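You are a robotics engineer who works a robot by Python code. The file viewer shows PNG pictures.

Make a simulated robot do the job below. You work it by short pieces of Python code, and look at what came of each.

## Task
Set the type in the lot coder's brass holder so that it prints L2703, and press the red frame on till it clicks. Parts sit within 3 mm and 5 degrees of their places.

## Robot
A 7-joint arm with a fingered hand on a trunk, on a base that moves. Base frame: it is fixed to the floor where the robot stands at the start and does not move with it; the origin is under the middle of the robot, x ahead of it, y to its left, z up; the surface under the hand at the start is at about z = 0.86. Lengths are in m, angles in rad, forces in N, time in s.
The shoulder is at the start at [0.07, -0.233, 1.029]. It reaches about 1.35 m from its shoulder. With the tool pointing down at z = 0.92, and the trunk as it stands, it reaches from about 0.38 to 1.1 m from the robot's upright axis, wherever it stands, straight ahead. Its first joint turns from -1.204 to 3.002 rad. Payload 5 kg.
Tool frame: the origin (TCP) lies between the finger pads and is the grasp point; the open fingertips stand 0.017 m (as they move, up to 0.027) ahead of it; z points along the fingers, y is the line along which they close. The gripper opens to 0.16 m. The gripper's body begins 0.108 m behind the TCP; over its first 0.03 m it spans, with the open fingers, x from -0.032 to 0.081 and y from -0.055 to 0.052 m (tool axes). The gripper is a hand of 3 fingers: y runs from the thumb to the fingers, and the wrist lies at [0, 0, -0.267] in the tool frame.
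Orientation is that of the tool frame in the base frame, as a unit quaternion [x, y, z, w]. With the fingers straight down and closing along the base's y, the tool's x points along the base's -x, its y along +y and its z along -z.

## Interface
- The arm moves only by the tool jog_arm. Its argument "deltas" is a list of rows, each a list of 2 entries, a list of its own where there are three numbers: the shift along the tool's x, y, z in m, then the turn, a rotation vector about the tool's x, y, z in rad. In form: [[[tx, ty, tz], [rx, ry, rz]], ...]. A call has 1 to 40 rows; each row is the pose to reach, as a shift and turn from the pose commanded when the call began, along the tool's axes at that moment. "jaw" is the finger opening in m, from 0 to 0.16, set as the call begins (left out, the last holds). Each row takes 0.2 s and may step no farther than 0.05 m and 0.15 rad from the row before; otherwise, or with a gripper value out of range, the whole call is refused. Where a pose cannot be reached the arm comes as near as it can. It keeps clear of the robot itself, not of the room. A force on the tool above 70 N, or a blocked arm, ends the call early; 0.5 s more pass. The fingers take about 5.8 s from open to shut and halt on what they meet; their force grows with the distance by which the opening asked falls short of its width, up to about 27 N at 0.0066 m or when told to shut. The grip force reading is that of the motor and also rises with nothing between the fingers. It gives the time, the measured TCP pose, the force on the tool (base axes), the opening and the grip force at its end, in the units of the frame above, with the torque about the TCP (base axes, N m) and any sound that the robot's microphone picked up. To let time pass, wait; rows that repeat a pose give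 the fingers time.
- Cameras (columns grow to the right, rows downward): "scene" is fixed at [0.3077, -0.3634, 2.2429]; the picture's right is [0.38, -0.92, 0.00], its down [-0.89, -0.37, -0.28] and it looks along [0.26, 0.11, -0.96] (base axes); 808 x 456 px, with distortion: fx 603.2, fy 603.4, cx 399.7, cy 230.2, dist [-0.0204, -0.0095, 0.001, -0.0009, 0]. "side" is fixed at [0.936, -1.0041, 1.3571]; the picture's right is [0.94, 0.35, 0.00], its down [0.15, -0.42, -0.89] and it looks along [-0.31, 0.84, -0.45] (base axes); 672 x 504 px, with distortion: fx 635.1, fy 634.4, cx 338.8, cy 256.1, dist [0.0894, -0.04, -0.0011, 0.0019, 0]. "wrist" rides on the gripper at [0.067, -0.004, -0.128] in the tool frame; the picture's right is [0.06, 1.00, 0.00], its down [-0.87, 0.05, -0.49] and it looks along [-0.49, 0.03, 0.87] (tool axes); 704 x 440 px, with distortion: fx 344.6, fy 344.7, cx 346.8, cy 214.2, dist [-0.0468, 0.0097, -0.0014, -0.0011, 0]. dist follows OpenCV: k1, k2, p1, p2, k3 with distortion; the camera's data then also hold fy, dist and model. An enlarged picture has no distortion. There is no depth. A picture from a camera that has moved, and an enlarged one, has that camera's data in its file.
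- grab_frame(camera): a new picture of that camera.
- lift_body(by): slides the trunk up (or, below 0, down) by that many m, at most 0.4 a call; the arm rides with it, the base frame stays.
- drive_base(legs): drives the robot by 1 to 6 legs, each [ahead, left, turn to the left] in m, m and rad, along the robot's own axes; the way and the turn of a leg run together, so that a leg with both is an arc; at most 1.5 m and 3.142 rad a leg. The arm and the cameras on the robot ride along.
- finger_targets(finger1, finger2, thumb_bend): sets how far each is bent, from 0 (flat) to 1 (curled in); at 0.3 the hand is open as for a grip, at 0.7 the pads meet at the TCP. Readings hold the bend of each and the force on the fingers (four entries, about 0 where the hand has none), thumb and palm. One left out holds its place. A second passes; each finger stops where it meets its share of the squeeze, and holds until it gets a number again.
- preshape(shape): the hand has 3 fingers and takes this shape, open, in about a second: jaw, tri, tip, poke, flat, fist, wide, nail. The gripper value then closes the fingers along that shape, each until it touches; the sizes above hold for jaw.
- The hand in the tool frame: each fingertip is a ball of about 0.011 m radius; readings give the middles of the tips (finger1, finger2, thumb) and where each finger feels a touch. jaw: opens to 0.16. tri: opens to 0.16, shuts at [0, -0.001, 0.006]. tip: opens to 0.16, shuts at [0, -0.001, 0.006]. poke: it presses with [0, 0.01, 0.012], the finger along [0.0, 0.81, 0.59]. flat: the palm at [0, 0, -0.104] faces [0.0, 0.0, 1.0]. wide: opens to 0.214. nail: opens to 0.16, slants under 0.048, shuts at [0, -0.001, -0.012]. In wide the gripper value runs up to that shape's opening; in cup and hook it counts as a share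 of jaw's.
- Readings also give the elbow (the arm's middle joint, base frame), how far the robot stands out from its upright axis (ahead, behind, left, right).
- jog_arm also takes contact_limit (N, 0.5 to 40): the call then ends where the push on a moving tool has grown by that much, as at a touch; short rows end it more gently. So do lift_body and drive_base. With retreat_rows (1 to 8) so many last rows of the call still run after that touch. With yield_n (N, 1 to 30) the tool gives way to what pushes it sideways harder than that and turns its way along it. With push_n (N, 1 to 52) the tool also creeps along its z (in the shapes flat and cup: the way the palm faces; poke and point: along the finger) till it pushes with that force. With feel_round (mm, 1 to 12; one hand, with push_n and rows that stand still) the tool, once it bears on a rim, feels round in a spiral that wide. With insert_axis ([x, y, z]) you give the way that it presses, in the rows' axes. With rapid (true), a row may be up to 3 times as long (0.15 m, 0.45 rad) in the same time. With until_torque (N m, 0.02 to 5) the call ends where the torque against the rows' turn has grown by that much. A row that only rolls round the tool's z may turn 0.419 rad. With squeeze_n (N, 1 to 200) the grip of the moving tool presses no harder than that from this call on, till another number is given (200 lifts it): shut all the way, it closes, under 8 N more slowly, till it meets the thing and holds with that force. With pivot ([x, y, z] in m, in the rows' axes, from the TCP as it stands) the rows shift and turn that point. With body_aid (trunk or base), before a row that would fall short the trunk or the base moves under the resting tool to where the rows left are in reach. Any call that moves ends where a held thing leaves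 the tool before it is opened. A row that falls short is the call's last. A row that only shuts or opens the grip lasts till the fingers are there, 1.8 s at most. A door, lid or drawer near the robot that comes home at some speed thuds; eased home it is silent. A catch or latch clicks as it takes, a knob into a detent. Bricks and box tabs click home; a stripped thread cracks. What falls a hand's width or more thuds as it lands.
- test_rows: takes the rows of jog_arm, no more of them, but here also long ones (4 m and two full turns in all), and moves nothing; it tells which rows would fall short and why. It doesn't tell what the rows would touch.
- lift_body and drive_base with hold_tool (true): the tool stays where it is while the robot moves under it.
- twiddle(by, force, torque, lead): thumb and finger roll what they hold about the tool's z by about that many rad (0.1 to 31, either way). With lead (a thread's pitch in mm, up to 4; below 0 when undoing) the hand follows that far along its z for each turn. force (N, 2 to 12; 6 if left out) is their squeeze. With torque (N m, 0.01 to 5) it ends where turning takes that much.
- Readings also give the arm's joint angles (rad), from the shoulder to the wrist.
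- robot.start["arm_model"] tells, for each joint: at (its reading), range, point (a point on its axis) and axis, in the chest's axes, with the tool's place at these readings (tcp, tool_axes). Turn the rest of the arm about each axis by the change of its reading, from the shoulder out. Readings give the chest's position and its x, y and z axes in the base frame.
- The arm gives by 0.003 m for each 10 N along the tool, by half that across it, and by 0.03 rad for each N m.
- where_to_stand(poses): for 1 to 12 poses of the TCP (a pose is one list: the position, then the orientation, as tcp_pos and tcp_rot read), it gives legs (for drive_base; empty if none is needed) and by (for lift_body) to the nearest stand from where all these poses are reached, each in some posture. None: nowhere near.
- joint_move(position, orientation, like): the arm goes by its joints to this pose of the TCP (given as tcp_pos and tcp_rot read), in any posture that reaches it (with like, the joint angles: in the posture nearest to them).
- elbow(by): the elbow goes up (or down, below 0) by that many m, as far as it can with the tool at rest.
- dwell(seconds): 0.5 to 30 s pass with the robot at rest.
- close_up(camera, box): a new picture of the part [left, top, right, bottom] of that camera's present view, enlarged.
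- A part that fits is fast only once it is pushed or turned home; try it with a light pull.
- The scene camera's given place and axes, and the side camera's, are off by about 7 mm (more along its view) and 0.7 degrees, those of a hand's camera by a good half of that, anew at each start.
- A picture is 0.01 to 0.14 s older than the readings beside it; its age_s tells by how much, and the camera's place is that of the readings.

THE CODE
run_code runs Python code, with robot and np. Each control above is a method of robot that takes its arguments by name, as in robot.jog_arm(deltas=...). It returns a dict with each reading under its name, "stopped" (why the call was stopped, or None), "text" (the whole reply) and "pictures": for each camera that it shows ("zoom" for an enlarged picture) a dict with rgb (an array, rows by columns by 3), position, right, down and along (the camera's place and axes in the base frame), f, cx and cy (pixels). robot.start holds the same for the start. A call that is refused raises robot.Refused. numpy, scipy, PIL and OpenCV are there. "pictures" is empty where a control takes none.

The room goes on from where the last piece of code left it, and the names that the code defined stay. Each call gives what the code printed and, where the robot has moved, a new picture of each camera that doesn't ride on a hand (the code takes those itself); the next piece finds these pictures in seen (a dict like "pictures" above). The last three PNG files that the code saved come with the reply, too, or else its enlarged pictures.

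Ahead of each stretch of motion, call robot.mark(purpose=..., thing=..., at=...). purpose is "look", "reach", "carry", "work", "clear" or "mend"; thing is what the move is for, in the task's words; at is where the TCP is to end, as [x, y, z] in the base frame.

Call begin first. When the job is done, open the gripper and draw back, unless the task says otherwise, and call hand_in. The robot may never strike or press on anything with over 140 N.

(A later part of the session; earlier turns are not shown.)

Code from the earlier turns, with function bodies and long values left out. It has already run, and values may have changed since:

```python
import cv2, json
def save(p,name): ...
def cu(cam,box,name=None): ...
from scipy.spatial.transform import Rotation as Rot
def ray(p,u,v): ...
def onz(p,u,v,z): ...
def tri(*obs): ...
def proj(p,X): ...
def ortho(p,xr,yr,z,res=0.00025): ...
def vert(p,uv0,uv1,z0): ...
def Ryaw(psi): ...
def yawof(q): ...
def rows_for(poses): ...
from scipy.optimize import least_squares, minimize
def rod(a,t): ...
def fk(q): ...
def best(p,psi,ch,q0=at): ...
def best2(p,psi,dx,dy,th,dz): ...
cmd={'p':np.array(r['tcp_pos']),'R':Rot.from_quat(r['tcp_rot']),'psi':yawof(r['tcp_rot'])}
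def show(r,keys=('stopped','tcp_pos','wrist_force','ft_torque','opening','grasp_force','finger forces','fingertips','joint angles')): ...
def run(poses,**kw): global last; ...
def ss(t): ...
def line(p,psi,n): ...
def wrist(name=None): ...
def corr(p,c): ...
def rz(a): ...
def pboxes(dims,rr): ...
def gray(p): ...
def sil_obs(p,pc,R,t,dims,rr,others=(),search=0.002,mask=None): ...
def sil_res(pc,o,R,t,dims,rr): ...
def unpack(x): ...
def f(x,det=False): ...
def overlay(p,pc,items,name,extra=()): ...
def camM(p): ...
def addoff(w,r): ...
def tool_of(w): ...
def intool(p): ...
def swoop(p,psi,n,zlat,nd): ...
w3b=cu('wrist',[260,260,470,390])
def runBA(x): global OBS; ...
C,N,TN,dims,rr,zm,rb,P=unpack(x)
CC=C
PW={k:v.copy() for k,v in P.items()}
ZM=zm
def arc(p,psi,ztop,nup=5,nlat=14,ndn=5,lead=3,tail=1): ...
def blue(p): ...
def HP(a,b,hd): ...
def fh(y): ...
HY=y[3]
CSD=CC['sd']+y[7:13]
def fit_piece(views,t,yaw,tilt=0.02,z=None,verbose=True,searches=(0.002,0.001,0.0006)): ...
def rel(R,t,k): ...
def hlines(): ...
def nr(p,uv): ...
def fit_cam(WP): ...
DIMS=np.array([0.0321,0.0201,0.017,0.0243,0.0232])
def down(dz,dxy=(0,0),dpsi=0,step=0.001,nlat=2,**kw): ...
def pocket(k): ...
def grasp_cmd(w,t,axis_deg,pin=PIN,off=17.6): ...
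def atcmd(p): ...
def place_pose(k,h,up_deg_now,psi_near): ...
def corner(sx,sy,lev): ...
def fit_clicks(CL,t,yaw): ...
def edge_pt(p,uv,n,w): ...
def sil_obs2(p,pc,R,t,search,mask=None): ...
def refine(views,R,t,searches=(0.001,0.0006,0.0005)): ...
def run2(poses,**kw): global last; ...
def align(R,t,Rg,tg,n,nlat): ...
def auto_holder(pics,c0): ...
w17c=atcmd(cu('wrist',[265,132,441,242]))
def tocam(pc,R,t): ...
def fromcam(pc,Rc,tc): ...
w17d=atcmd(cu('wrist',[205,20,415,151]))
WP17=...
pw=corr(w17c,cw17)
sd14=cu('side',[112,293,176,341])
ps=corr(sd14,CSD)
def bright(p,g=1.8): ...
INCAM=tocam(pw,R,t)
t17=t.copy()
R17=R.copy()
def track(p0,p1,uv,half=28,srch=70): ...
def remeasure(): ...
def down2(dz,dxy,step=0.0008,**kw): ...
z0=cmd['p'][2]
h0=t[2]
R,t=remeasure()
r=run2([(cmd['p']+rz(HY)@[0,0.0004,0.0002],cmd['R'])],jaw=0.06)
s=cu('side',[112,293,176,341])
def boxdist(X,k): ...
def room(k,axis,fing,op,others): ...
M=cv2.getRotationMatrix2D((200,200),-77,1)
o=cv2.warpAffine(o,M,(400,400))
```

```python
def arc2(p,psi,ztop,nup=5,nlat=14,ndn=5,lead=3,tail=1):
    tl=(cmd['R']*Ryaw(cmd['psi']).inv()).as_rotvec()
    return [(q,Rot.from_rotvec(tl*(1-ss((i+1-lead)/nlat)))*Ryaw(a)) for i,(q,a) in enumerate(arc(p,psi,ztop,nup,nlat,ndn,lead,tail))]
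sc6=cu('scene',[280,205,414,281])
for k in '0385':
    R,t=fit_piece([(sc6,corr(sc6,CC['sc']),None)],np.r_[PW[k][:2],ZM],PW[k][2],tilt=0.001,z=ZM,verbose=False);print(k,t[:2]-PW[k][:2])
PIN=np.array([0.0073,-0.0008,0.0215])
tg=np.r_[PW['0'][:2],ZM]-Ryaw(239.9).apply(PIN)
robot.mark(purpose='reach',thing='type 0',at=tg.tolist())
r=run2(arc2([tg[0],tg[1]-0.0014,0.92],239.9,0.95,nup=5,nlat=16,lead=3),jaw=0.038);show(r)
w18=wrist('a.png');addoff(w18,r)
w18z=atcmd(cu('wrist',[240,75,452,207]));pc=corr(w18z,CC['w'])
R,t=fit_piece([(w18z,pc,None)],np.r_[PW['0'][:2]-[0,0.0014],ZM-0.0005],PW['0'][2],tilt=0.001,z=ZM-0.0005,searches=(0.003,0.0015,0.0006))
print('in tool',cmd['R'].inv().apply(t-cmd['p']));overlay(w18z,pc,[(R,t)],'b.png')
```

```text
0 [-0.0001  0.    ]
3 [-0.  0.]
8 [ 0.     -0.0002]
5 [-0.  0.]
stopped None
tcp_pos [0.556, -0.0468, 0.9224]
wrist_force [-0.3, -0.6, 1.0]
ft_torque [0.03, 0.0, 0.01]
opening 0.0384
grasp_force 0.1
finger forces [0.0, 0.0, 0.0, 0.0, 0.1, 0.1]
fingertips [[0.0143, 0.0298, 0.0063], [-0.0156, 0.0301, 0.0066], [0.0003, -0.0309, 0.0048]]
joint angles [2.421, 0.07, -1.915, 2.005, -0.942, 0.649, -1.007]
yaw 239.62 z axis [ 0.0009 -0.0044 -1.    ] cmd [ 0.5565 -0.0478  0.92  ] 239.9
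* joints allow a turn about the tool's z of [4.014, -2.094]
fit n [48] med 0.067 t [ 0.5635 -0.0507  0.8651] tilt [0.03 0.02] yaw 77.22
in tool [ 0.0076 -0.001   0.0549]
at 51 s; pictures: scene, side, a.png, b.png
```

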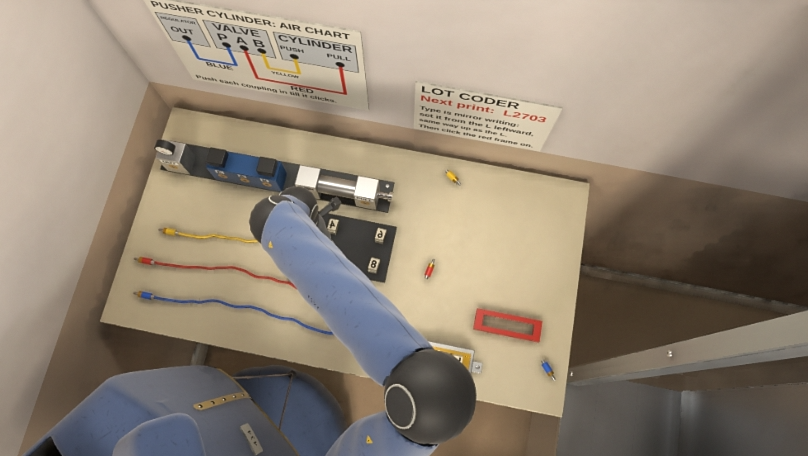

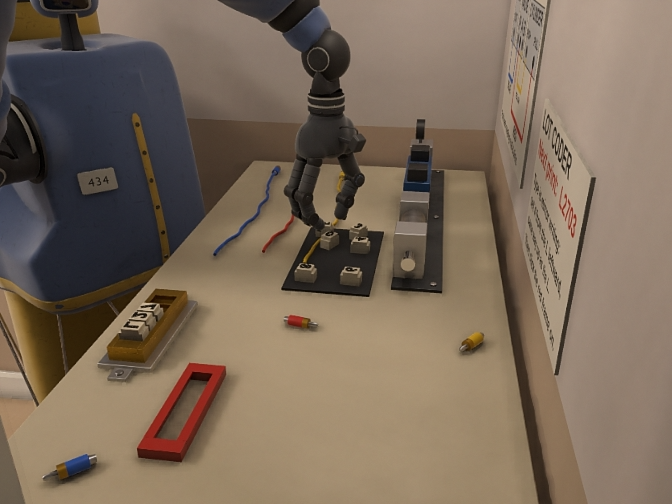

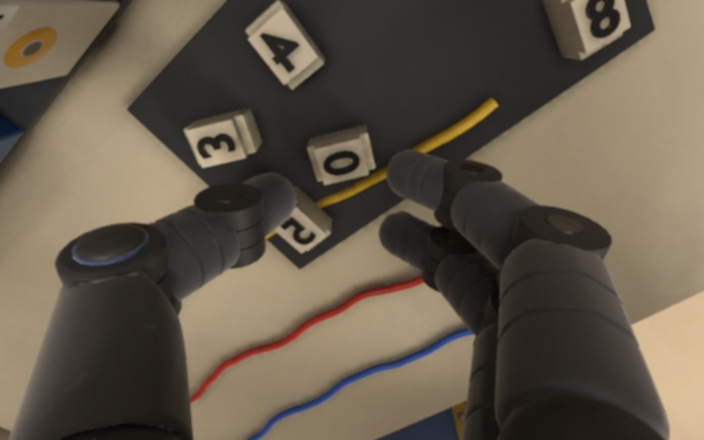

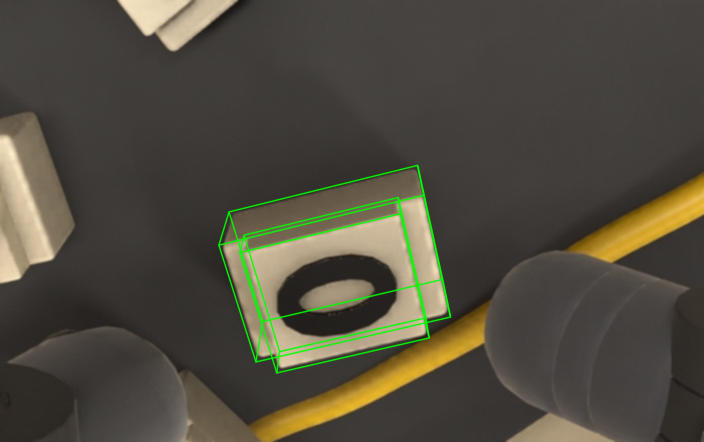

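```python
DM=np.array([0.0323,0.0203,0.0171,0.0246,0.0234])
def cam_on_mat(p,ks,c=None):
    c=np.zeros(6) if c is None else c.copy()
    for srch in (0.003,0.0015,0.0007):
        pc=corr(p,CC['w']+c);ob={k:sil_obs(p,pc,rz(PW[k][2]),np.r_[PW[k][:2],ZM],DM,0.0012,(),srch) for k in ks};ob={k:o for k,o in ob.items() if len(o)}
        g=lambda c: np.concatenate([sil_res(corr(p,CC['w']+c),o,rz(PW[k][2]),np.r_[PW[k][:2],ZM],DM,0.0012)/0.0002 for k,o in ob.items()]+[c/np.r_[[.002]*3,[.003]*3]])
        s=least_squares(g,c,x_scale=0.001,loss='cauchy');c=s.x
    print('mat fit',{k:len(o) for k,o in ob.items()},round(np.median(np.abs(s.fun))*0.2,3),c);return c
def piece_in_tool(p,c,k):
    Rc,tc=tocam(corr(p,CC['w']+c),rz(PW[k][2]),np.r_[PW[k][:2],ZM]);return fromcam(intool(p),Rc,tc)
w18w=atcmd(cu('wrist',[130,0,440,194]));c18=cam_on_mat(w18w,['0','3','4']);Rt,tt=piece_in_tool(w18w,c18,'0');print(tt)
r=run(line(cmd['p']+cmd['R'].apply(tt-PIN),cmd['psi'],7));show(r)
w19=atcmd(cu('wrist',[130,40,440,234]));c19=cam_on_mat(w19,['0','4'],c18);Rt,tt=piece_in_tool(w19,c19,'0');print(tt);save(w19,'a.png')
e=tt-PIN
if np.abs(e).max()<0.0025:
    r=run([(cmd['p']+cmd['R'].apply(e),cmd['psi'])]*5,jaw=0.022,squeeze_n=10);show(r);print(r['bend'])
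    w20=atcmd(cu('wrist',[245,117,457,250],'b.png'));cu('side',[270,195,382,279],'c.png')
    t0=cmd['p']+cmd['R'].apply(PIN);R,t=fit_piece([(w20,corr(w20,CC['w']),None)],t0,PW['0'][2],tilt=0.03,z=t0[2],searches=(0.003,0.0015,0.0006))
    TIN=cmd['R'].inv().apply(t-cmd['p']);print(TIN)
```

```text
mat fit {'0': 48, '3': 49, '4': 51} 0.027 [-0.0013  0.0021 -0.0029  0.0018  0.0006  0.0034]
[ 0.0067 -0.001   0.0575]
stopped None
tcp_pos [0.5557, -0.0457, 0.8852]
wrist_force [0.6, 0.1, -0.3]
ft_torque [0.03, 0.02, -0.05]
opening 0.0384
grasp_force 0.1
finger forces [0.0, 0.0, 0.0, 0.0, 0.1, 0.0]
fingertips [[0.0143, 0.0298, 0.0063], [-0.0156, 0.0301, 0.0066], [0.0003, -0.0309, 0.0048]]
joint angles [2.382, 0.056, -1.939, 2.03, -0.918, 0.588, -0.99]
yaw 239.98 z axis [-0.0024 -0.0014 -1.    ] cmd [ 0.5561 -0.0473  0.884 ] 239.9
* joints allow a turn about the tool's z of [4.014, -2.094]
mat fit {'0': 50, '4': 30} 0.027 [-0.0008  0.0013 -0.001   0.0004  0.0072 -0.0007]
[ 0.0078 -0.0022  0.0195]
stopped None
tcp_pos [0.5561, -0.0458, 0.8876]
wrist_force [-0.2, -1.1, 0.4]
ft_torque [0.02, -0.02, -0.02]
opening 0.0257
grasp_force 9.6
finger forces [6.6, 0.0, 0.0, 0.0, 6.7, 0.0]
fingertips [[0.0158, 0.0259, 0.0076], [-0.0148, 0.0171, 0.0045], [0.0, -0.0215, 0.0043]]
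joint angles [2.384, 0.056, -1.937, 2.026, -0.92, 0.592, -0.991]
yaw 239.98 z axis [-0.0005 -0.0019 -1.    ] cmd [ 0.5572 -0.0463  0.886 ] 239.9
* mean force [-0.31, 0.06, -0.1]
* touch [[0.0132, 0.0177, 0.0059], None, [0.0029, -0.013, 0.0043]]
* joints allow a turn about the tool's z of [4.014, -2.094]
[0.62, 0.68, 0.64]
fit n [35] med 0.003 t [ 0.563  -0.0511  0.8645] tilt [ 0.41 -1.28] yaw 80.0
[0.0074 0.0012 0.0215]
at 54 s; pictures: scene, side, a.png, b.png, c.png
```

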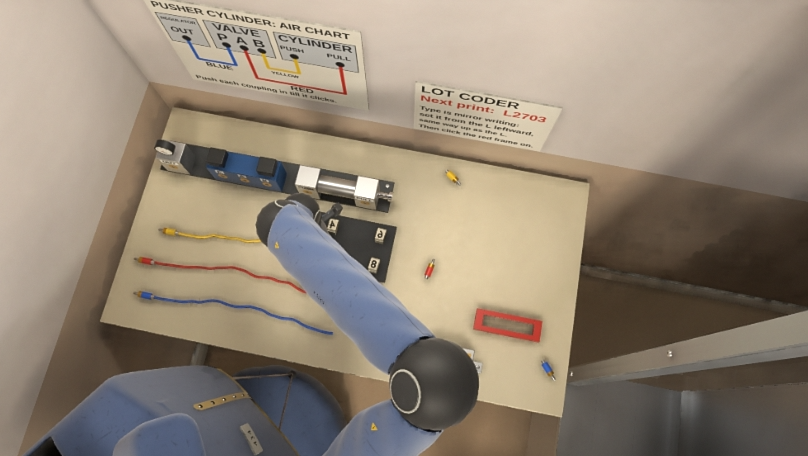

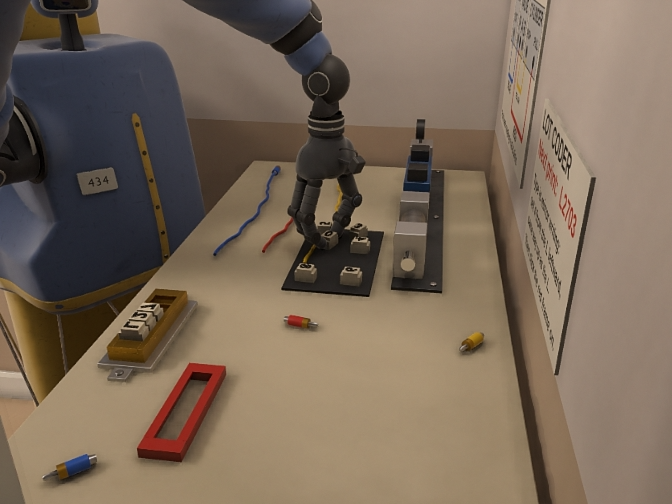

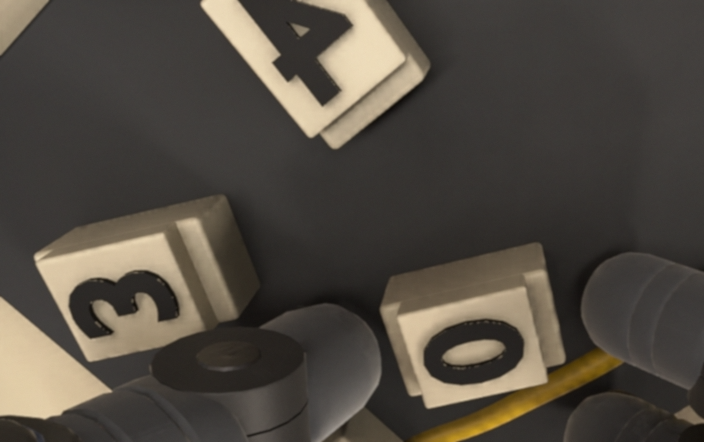

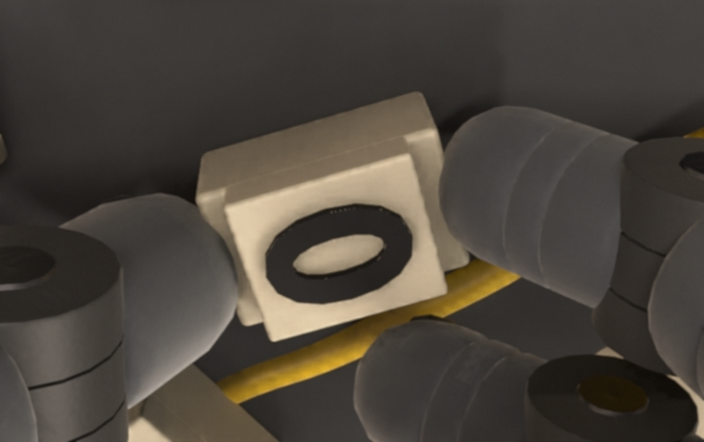

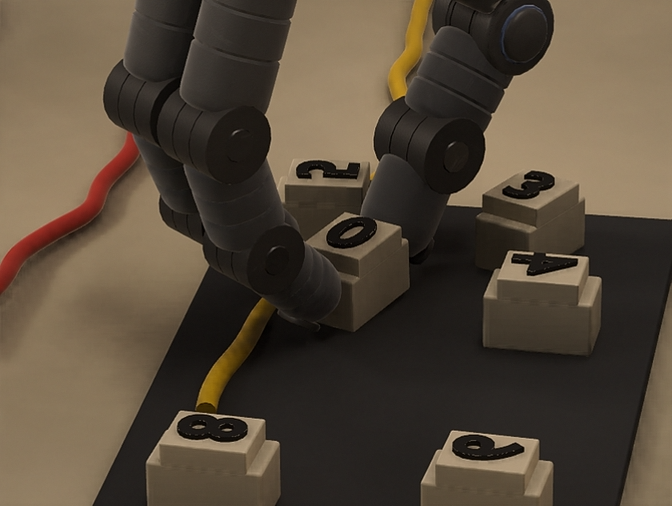

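```python
ERRH=np.array([-0.0005,0.0008,0.0])
p,a=place_pose(3,0.02,np.degrees(np.arctan2(R[1,0],R[0,0])),175);print(p,a)
robot.mark(purpose='carry',thing='type 0',at=(p-[0,0,0.023]).tolist())
r=run(arc(p,a,0.938,nup=6,nlat=15,ndn=4,lead=4,tail=0));show(r)
w21a=atcmd(cu('wrist',[185,0,415,144],'a.png'));w21c=atcmd(cu('wrist',[250,130,460,261],'b.png'));sd21=cu('side',[115,262,195,322]);save(bright(sd21),'c.png')
```

```text
[ 0.4306 -0.3653  0.9304] 171.80170872317996
stopped None
tcp_pos [0.4312, -0.3641, 0.9328]
wrist_force [-0.3, -0.4, -0.1]
ft_torque [-0.02, 0.0, 0.02]
opening 0.0257
grasp_force 10.0
finger forces [7.3, 0.0, 0.0, 0.0, 7.2, 0.0]
fingertips [[0.0142, 0.0247, 0.0059], [-0.0148, 0.0154, 0.0049], [0.0, -0.0215, 0.0043]]
joint angles [2.531, 0.67, -2.105, 2.309, -1.168, 0.602, -0.262]
yaw 172.13 z axis [ 0.0028 -0.0002 -1.    ] cmd [ 0.4306 -0.3653  0.9304] 171.8
* touch [[0.0133, 0.0189, 0.0063], None, [0.0032, -0.0125, 0.0038]]
* joints allow a turn about the tool's z of [3.142, -2.793]
at 58 s; pictures: scene, side, a.png, b.png, c.png
```

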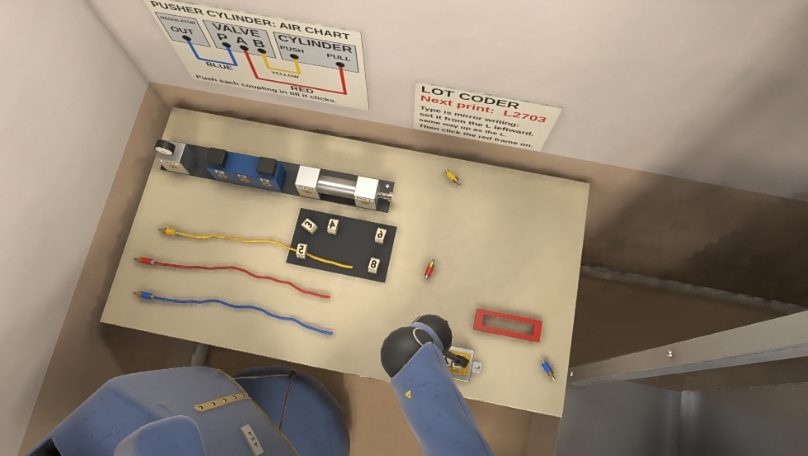

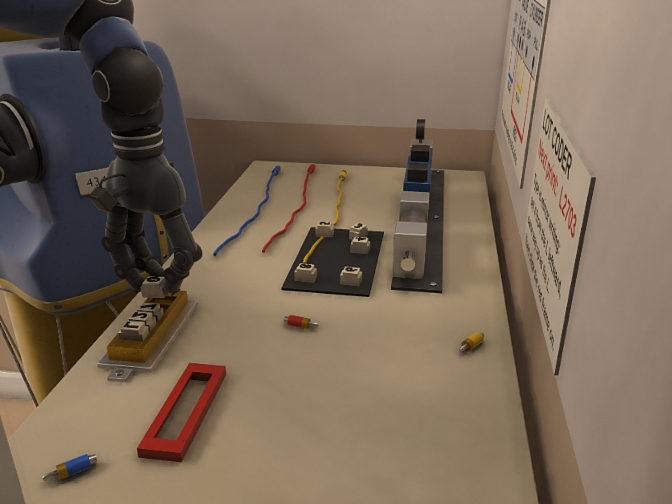

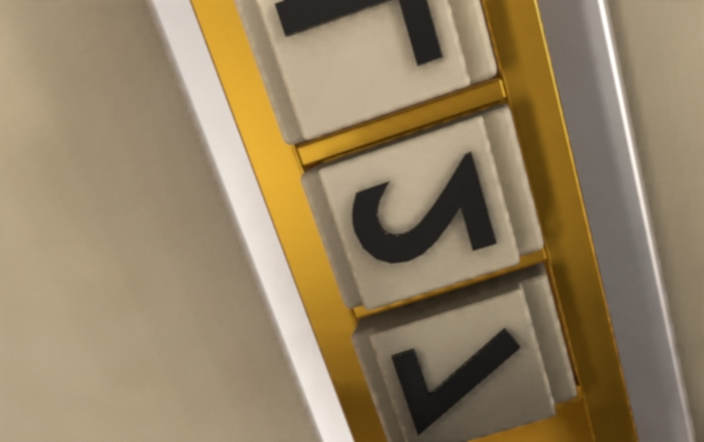

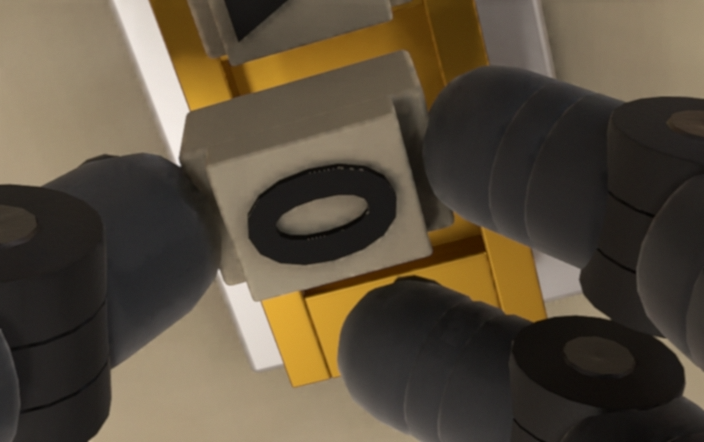

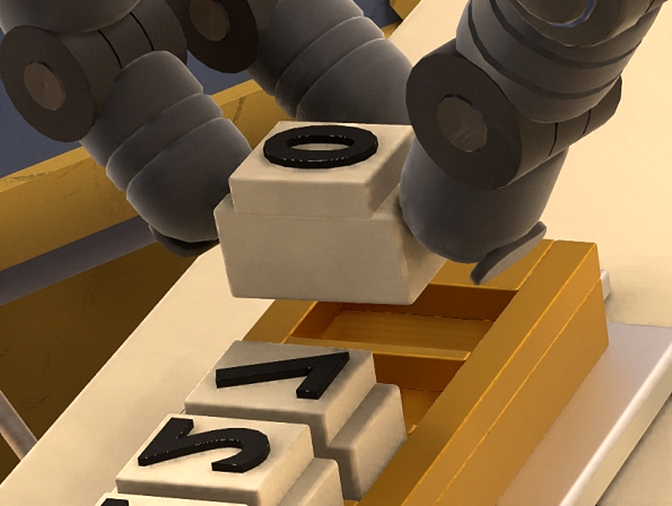

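```python
WP21=[(w21a,uv,ab) for uv,ab in [((296,146),(16.5,-37.25)),((303,164),(16.5,-34.75)),((501,78),(-16.5,-37.25)),((506,97),(-16.5,-34.75))]]+[(w21c,uv,ab) for uv,ab in [((292,388),(24,76)),((331,378),(16.5,76)),((305,296),(16.5,58.7)),((487,251),(-16.5,58.7)),((233,65),(16.5,13.25))]]
cw21=fit_cam(WP21[:-1]);pw=corr(w21c,cw21);ps=corr(sd21,CSD)
CL=[(ps,(232,297),(-1,-1,0)),(ps,(411,304),(1,-1,0)),(ps,(229,179),(-1,-1,2)),(ps,(366,184),(1,-1,2)),(ps,(279,122),(-1,1,2)),(ps,(215,211),(-1,-1,1)),(pw,(207,164),(1,-1,2)),(pw,(391,108),(-1,-1,2)),(pw,(431,254),(-1,1,2)),(pw,(254,301),(1,1,2)),(pw,(406,49),(-1,-1,0)),(pw,(187,113),(1,-1,0))]
R,t=fit_clicks(CL,pocket(3)+[0,0,0.022],HY);rel(R,t,3)
R,t=refine([(w21c,pw,None),(sd21,ps,lambda uv:uv[0]>395 and uv[1]<262)],R,t);rel(R,t,3)
overlay(bright(w21c,1.3),pw,[(R,t)],'a.png',hlines());overlay(bright(sd21),ps,[(R,t)],'b.png',hlines());overlay(w21a,corr(w21a,cw21),[],'c.png',hlines())
INCAM=tocam(pw,R,t)
```

```text
cam [-0.0027  0.0011 -0.0026  0.0016  0.0009 -0.0053] 1.01
clicks rms 1.44 tilt [ 1.45 -2.15] yaw 11.56
   to pocket 3 [ 3.5012 -2.1106 23.1505] dyaw -0.37
refine n [47, 51] med 0.044 rot in holder (deg) [-0.66 -2.84 -0.69]
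   to pocket 3 [ 3.5297 -2.3248 23.1178] dyaw -0.68
at 58 s; pictures: a.png, b.png, c.png
```

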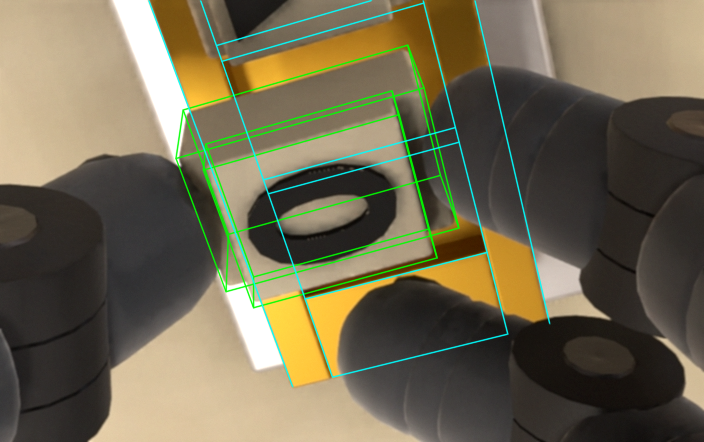

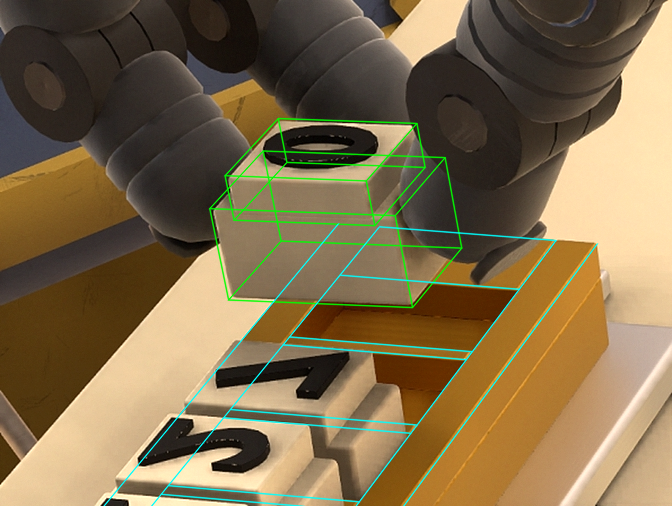

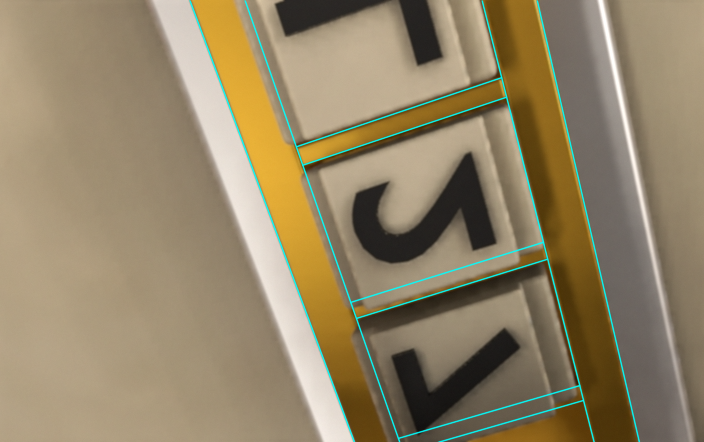

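```python
R21,t21=R.copy(),t.copy()
r=run2(align(R,t,rz(HY),pocket(3)+[0,0,0.0028],7,4));show(r)
w22a=atcmd(cu('wrist',[185,0,415,144],'a.png'));w22c=atcmd(cu('wrist',[250,150,460,281],'b.png'));sd22=cu('side',[115,272,195,332]);save(bright(sd22),'c.png')
```

```text
stopped None
tcp_pos [0.4279, -0.362, 0.9118]
wrist_force [-0.8, -0.3, -0.1]
ft_torque [0.01, 0.01, -0.02]
opening 0.0243
grasp_force 9.5
finger forces [7.5, 0.0, 0.1, 0.0, 7.6, 0.0]
fingertips [[0.015, 0.0242, 0.0055], [-0.0148, 0.0154, 0.0049], [0.0003, -0.0226, 0.0046]]
joint angles [2.492, 0.654, -2.112, 2.306, -1.169, 0.609, -0.269]
yaw 172.62 z axis [-0.048   0.0031 -0.9988] cmd [ 0.4275 -0.3637  0.9101] 172.49
* touch [[0.0137, 0.0168, 0.0061], None, [0.0031, -0.0141, 0.0049]]
* joints allow a turn about the tool's z of [3.142, -2.793]
at 60 s; pictures: scene, side, a.png, b.png, c.png
```

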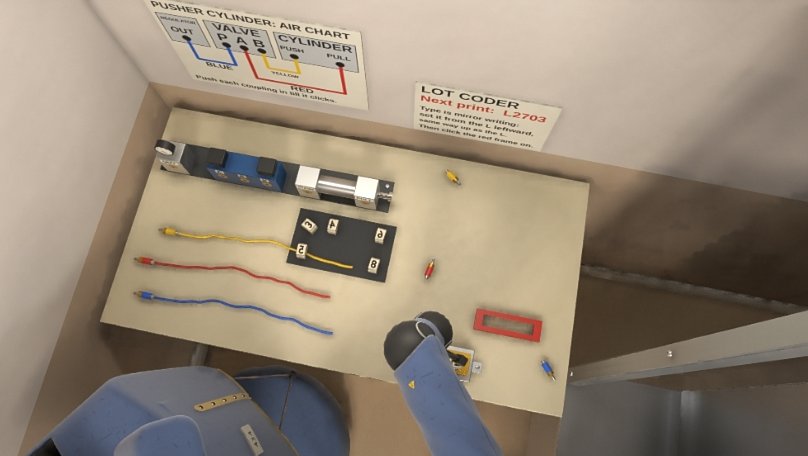

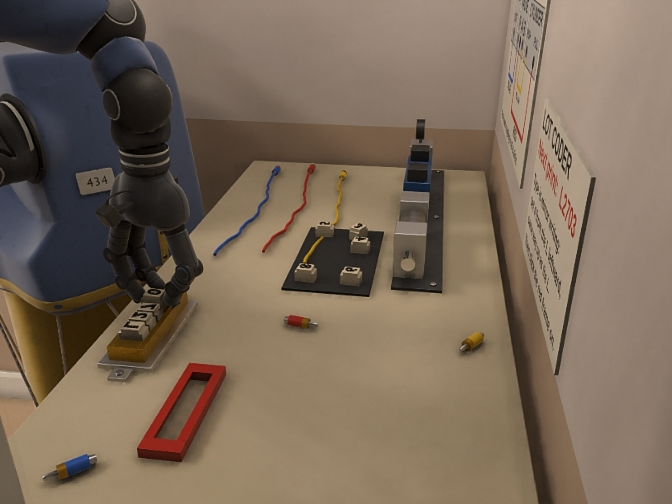

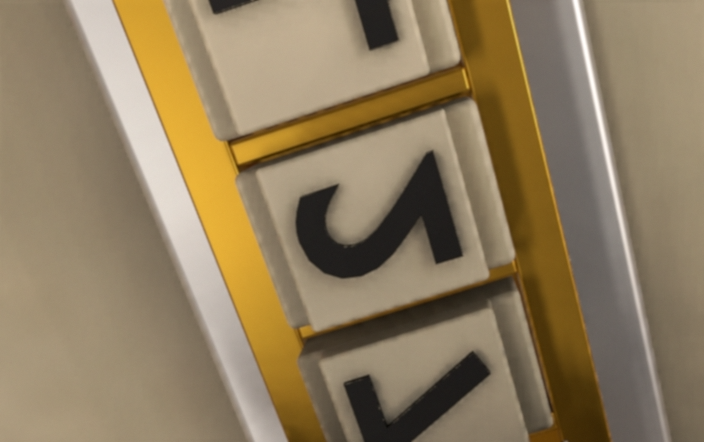

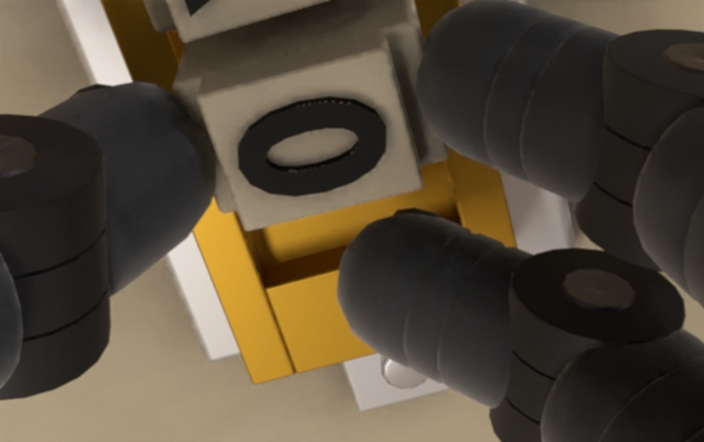

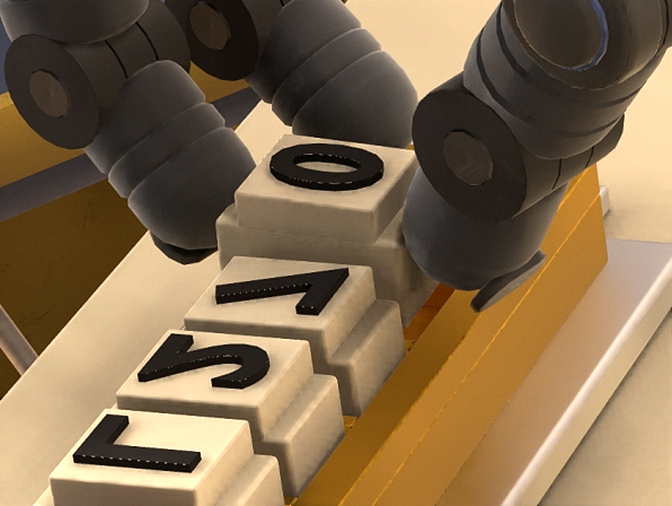

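```python
WP22=[(w22a,uv,ab) for uv,ab in [((228,141),(16.5,-37.25)),((237,164),(16.5,-34.75)),((465,66),(-16.5,-37.25)),((470,89),(-16.5,-34.75))]]+[(w22c,uv,ab) for uv,ab in [((252,384),(24,76)),((296,373),(16.5,76)),((265,288),(16.5,58.7))]]
cw22=fit_cam(WP22);w22d=atcmd(cu('wrist',[250,130,460,261]));pw=corr(w22c,cw22);ps=corr(sd22,CSD)
CL=[(ps,(234,192),(-1,-1,2)),(ps,(371,209),(1,-1,2)),(ps,(287,134),(-1,1,2)),(ps,(216,222),(-1,-1,1)),(pw,(197,97),(1,-1,2)),(pw,(382,42),(-1,-1,2)),(pw,(422,187),(-1,1,2)),(pw,(244,232),(1,1,2)),(pw,(446,158),(-1,1,1))]
R,t=fit_clicks(CL,pocket(3)+[0,0,0.003],HY);rel(R,t,3)
pw=corr(w22d,cw22)
R,t=refine([(w22d,pw,None),(sd22,ps,lambda uv:(uv[0]>400 and uv[1]<285) or (uv[0]<404 and uv[1]>252))],R,t);rel(R,t,3)
overlay(bright(w22d,1.3),pw,[(R,t)],'a.png',hlines());overlay(bright(sd22),ps,[(R,t)],'b.png',hlines());overlay(w22a,corr(w22a,cw22),[],'c.png',hlines())
```

```text
cam [-0.0012  0.0007 -0.0023 -0.0004  0.0009 -0.0032] 0.77
clicks rms 1.57 tilt [1.27 2.26] yaw 11.54
   to pocket 3 [-0.988   0.3844  2.4302] dyaw -0.34
refine n [50, 30] med 0.038 rot in holder (deg) [-0.06  3.72  0.48]
   to pocket 3 [-1.6818  0.2644  2.1023] dyaw 0.48
at 60 s; pictures: a.png, b.png, c.png
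```

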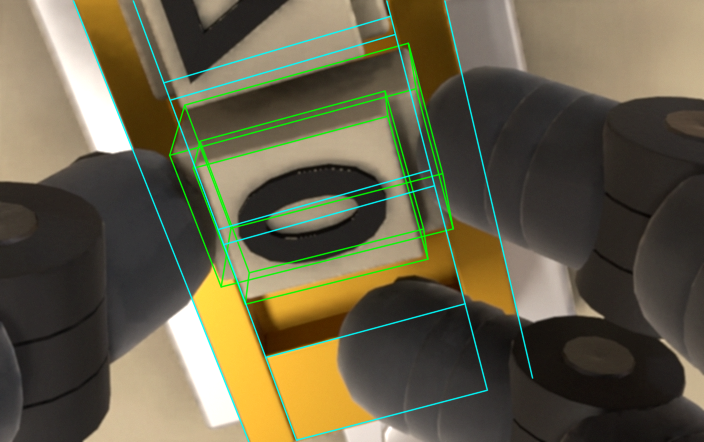

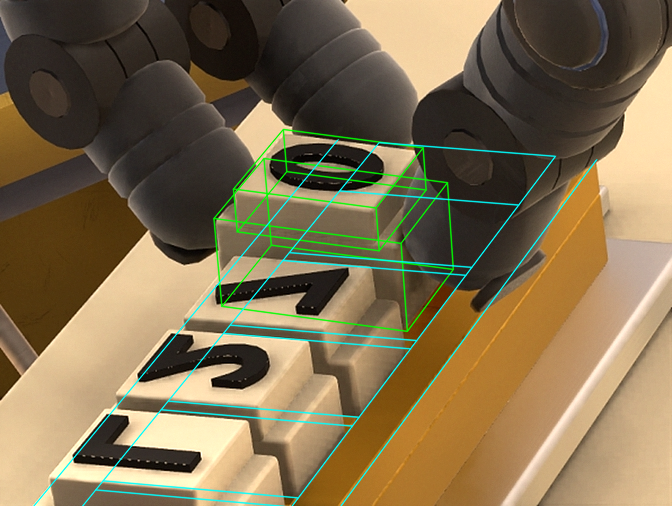

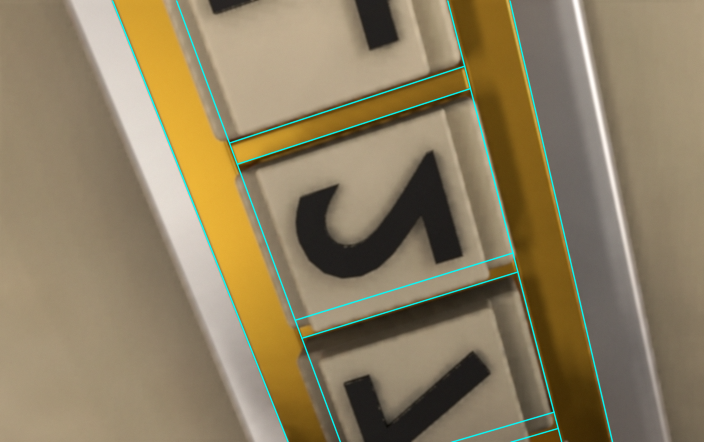

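```python
R22=rz(HY)@cv2.Rodrigues(np.radians([0.3,3.3,0.2]))[0];t22=pocket(3)+rz(HY)@[-0.0015,0.0003,0.0022];INCAM=tocam(pw,R,t)
r=run2(align(R22,t22,rz(HY),pocket(3)+[0,0,0.0014],4,4));show(r)
def remeasure2(k,WPo,boxes,pieceb,sideb,wp0,sp0,guv,suv,smask):
    new={id(p):atcmd(cu('wrist',b)) for p,b in boxes};c=atcmd(cu('wrist',pieceb));s=cu('side',sideb);WPn=[]
    for p,uv,ab in WPo:
        q=new[id(p)];u,m=track(p,q,uv,22,60)
        if m>0.8: WPn.append((q,u,ab))
    print(len(WPn));cwn=fit_cam(WPn);pw=corr(c,cwn);ps=corr(s,CSD);R,t=fromcam(pw,*INCAM);rel(R,t,k)
    print('glyph in hand px',track(wp0,c,guv,60,30)[0]-guv)
    R,t=refine([(c,pw,None),(s,ps,smask)],R,t);rel(R,t,k)
    save(bright(s),'a.png');overlay(bright(s),ps,[(R,t)],'b.png');overlay(bright(c,1.3),pw,[(R,t)],'c.png',hlines());return R,t
A22=(3,WP22,[(w22a,[185,0,415,144]),(w22c,[250,150,460,281])],[250,130,460,261],[115,272,195,332],w22d,sd22,(312,215),(327,167),lambda uv:(uv[0]>400 and uv[1]<285) or (uv[0]<404 and uv[1]>252))
R,t=remeasure2(*A22)
```

```text
stopped None
tcp_pos [0.4282, -0.3624, 0.9117]
wrist_force [0.0, 0.6, -0.7]
ft_torque [-0.01, -0.03, 0.02]
opening 0.0233
grasp_force 4.7
finger forces [4.7, 0.1, 0.0, 0.0, 4.7, 0.1]
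fingertips [[0.015, 0.0242, 0.0055], [-0.015, 0.0183, 0.0044], [0.0003, -0.0226, 0.0046]]
joint angles [2.499, 0.679, -2.103, 2.335, -1.157, 0.56, -0.243]
yaw 172.3 z axis [ 0.0072  0.0009 -1.    ] cmd [ 0.4279 -0.3639  0.9094] 172.3
* touch [[0.0123, 0.0168, 0.0057], None, [0.003, -0.0137, 0.0068]]
* joints allow a turn about the tool's z of [3.142, -2.793]
7
cam [-0.0012  0.0007 -0.0022  0.0009 -0.0002 -0.0009] 0.75
   to pocket 3 [-0.0905 -0.2571  1.1298] dyaw 0.11
glyph in hand px [-2.1339 -1.8283]
refine n [43, 25] med 0.066 rot in holder (deg) [ 3.09  0.38 -0.25]
   to pocket 3 [-0.0651  0.7057  0.7393] dyaw -0.24
at 61 s; pictures: scene, side, a.png, b.png, c.png
```

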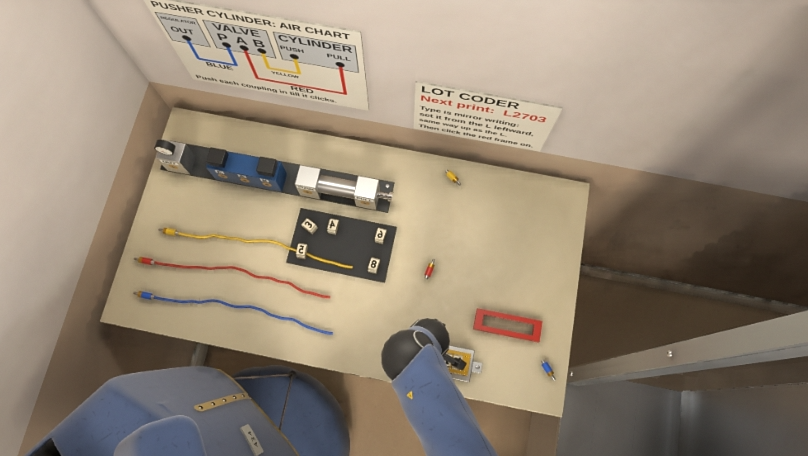

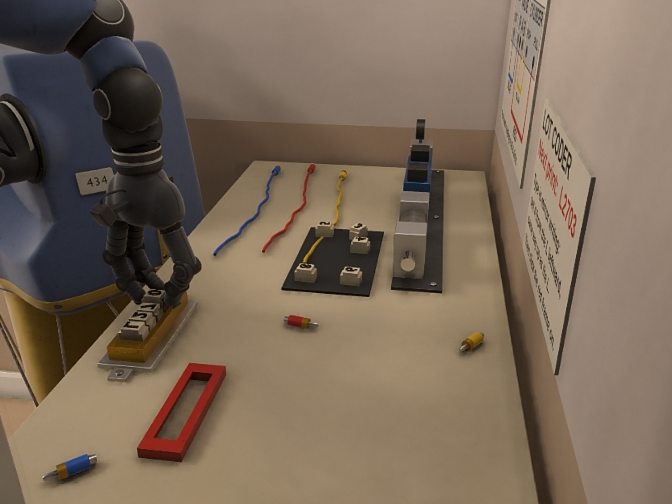

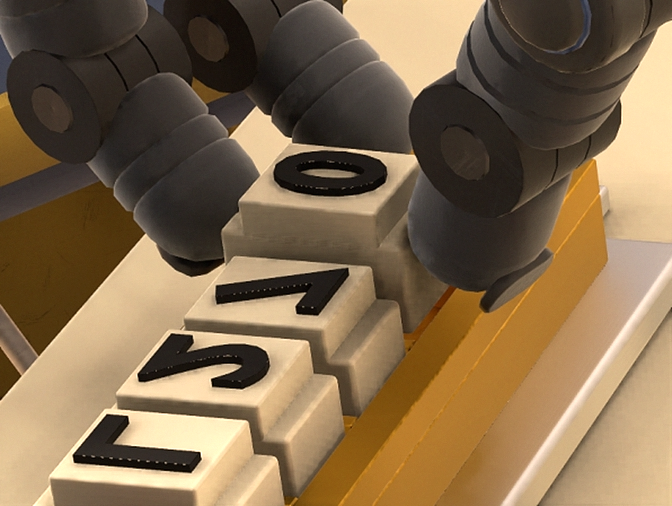

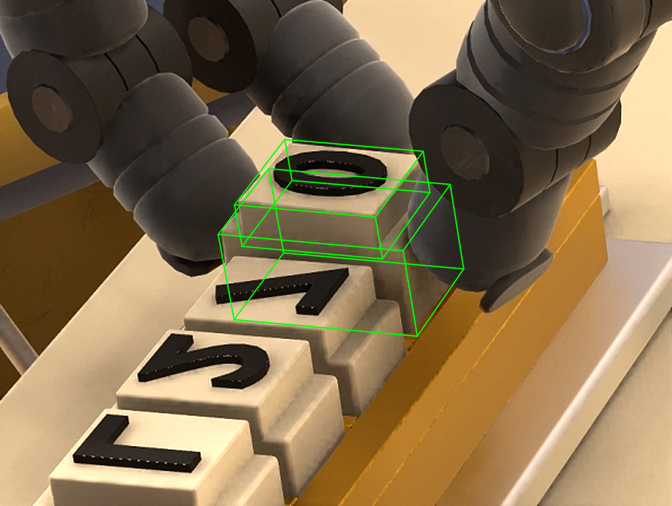

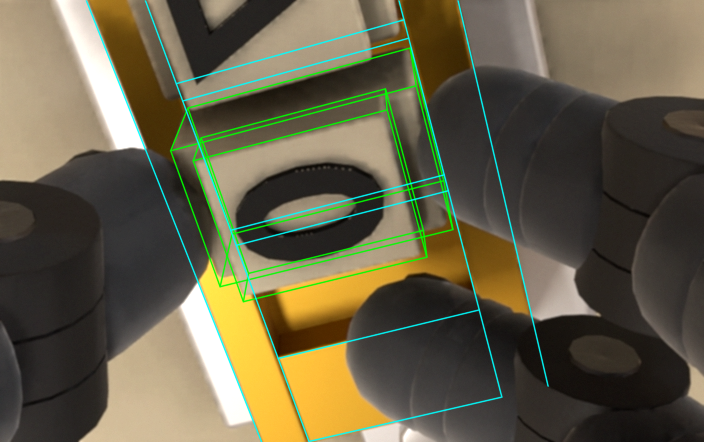

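```python
z0=cmd['p'][2];h0=t[2]
r=down2(0.0048,np.zeros(2),contact_limit=2.5);show(r)
R,t=remeasure2(*A22)
if r['stopped']: cmd['p'][2]=z0+t[2]-h0
```

```text
stopped stopped in row 3: the force on the tool changed by as much as was asked; the commanded pose now lies on the row's line, as far along as the tool got
tcp_pos [0.4285, -0.3621, 0.9105]
wrist_force [-1.2, 0.0, 0.6]
ft_torque [0.0, 0.06, 0.04]
opening 0.0248
grasp_force 3.5
finger forces [3.6, 0.0, 0.0, 0.1, 2.3, 0.0]
fingertips [[0.015, 0.0242, 0.0055], [-0.0152, 0.0195, 0.006], [-0.0002, -0.0237, 0.0051]]
joint angles [2.494, 0.677, -2.101, 2.335, -1.155, 0.557, -0.241]
yaw 172.3 z axis [ 0.0045  0.0039 -1.    ] cmd [ 0.4279 -0.3639  0.9105] 172.3
* touch [[0.0119, 0.0158, 0.006], None, [0.003, -0.0139, 0.006]]
* joints allow a turn about the tool's z of [3.142, -2.793]
* stopped in row 3 the force on the tool changed by as much as was asked; the commanded pose now lies on the row's line, as far along as the tool got
7
cam [-0.0012 -0.0004  0.0009  0.0013  0.     -0.0011] 0.72
   to pocket 3 [ 0.0262  0.2814 -1.0621] dyaw 0.13
glyph in hand px [-4.7784 -2.328 ]
refine n [39, 28] med 0.046 rot in holder (deg) [4.35 1.68 0.02]
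   to pocket 3 [-0.6265  1.6021 -1.5315] dyaw 0.09
at 62 s; pictures: scene, side, a.png, b.png, c.png
```

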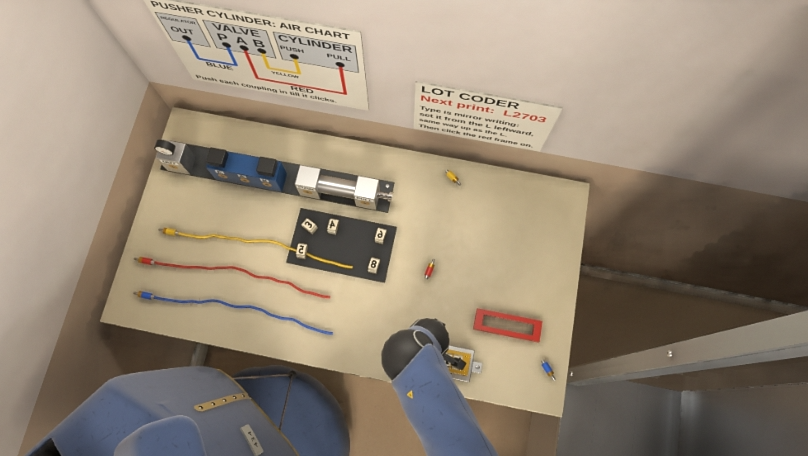

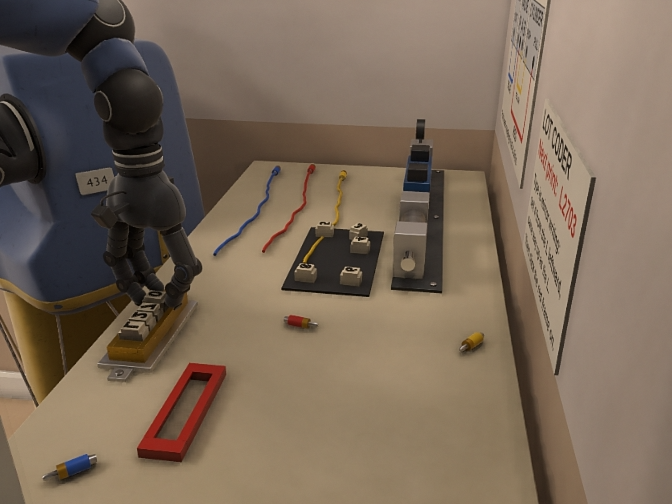

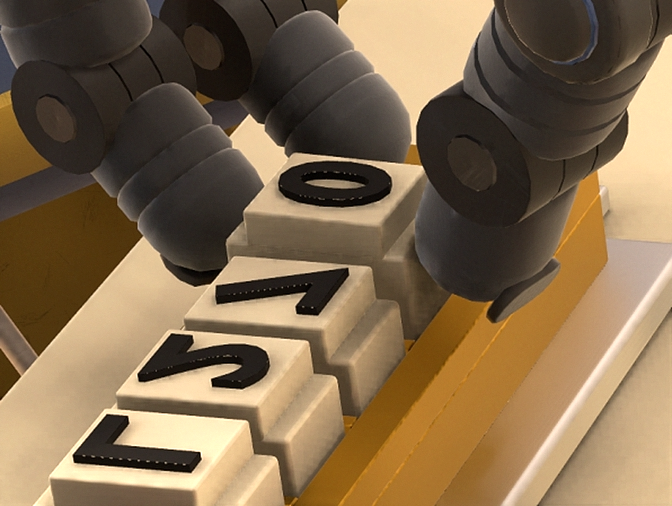

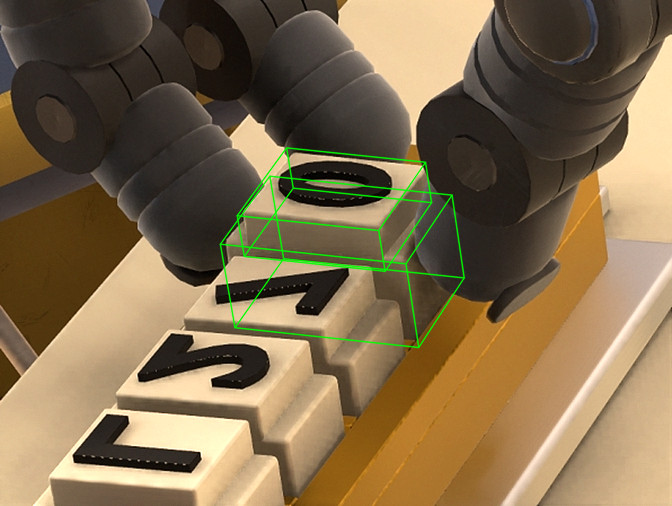

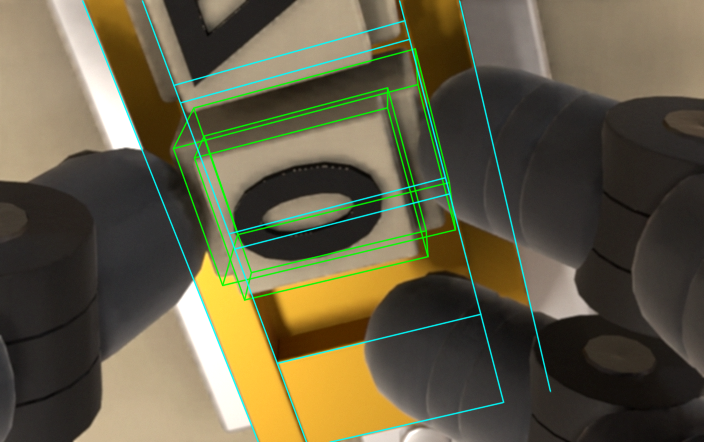

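```python
s=cu('side',[152,297,180,318]);save(bright(s,2.6),'a.png');overlay(bright(s,2.6),corr(s,CSD),[],'b.png',hlines())
c=cu('wrist',[285,130,415,230]);save(bright(c,1.6),'c.png')
```

```text
at 62 s; pictures: a.png, b.png, c.png
```

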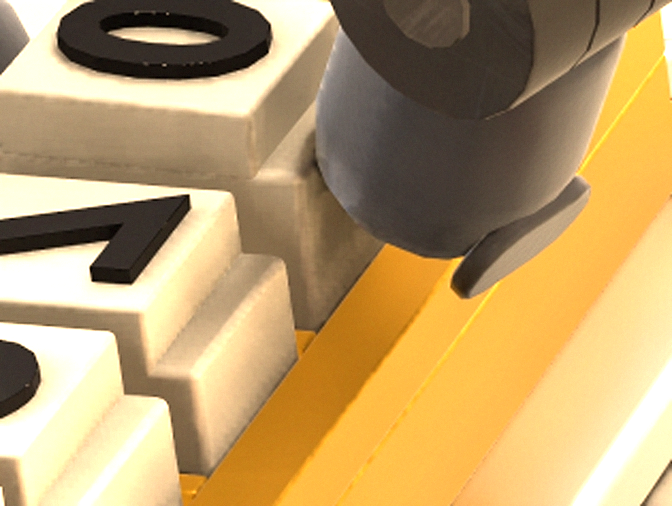

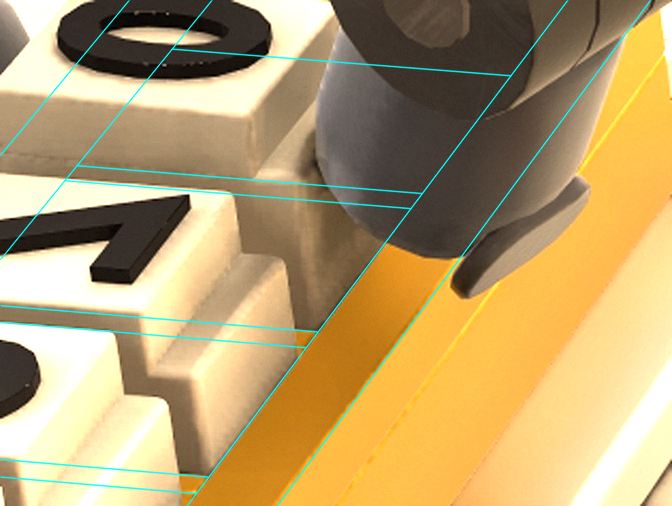

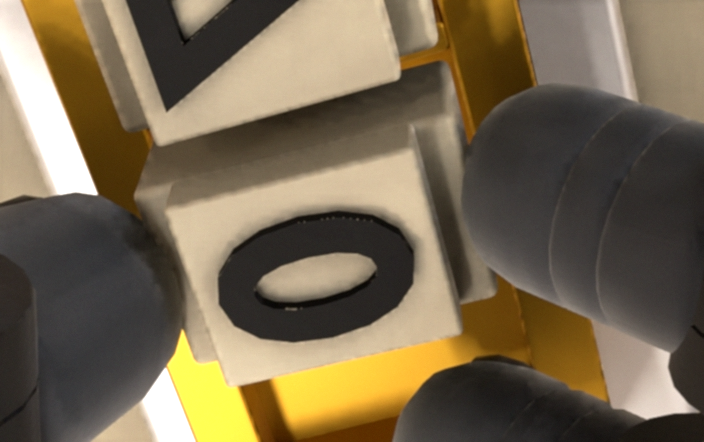

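```python
cmd['p'][2]=0.9078
r=down2(0.0032,rz(HY)@[-0.0007,0,0],contact_limit=4);show(r)
if r['stopped']: cmd['p'][2]=r['tcp_pos'][2]-0.0025
R,t=remeasure2(*A22)
```

```text
stopped None
tcp_pos [0.4272, -0.3635, 0.9088]
wrist_force [1.3, 0.8, 1.5]
ft_torque [0.01, 0.0, -0.02]
opening 0.0217
grasp_force 1.1
finger forces [4.3, 0.0, 0.0, 0.0, 3.7, 0.0]
fingertips [[0.0144, 0.0244, 0.0067], [-0.0152, 0.0195, 0.006], [-0.0001, -0.0239, 0.0064]]
joint angles [2.492, 0.679, -2.101, 2.339, -1.155, 0.553, -0.239]
yaw 172.38 z axis [ 0.0073  0.0038 -1.    ] cmd [ 0.4273 -0.364   0.9046] 172.3
* touch [[0.0133, 0.0174, 0.0108], None, [0.003, -0.0148, 0.0056]]
* joints allow a turn about the tool's z of [3.142, -2.793]
7
cam [-0.0007  0.0014 -0.0029  0.0007  0.0001 -0.0014] 0.78
   to pocket 3 [-1.2676  0.1838 -2.7161] dyaw 0.15
glyph in hand px [-7.0974 -4.399 ]
refine n [30, 22] med 0.034 rot in holder (deg) [-0.44  0.08 -1.23]
   to pocket 3 [-0.3001 -0.4107 -3.4142] dyaw -1.23
at 64 s; pictures: scene, side, a.png, b.png, c.png
```

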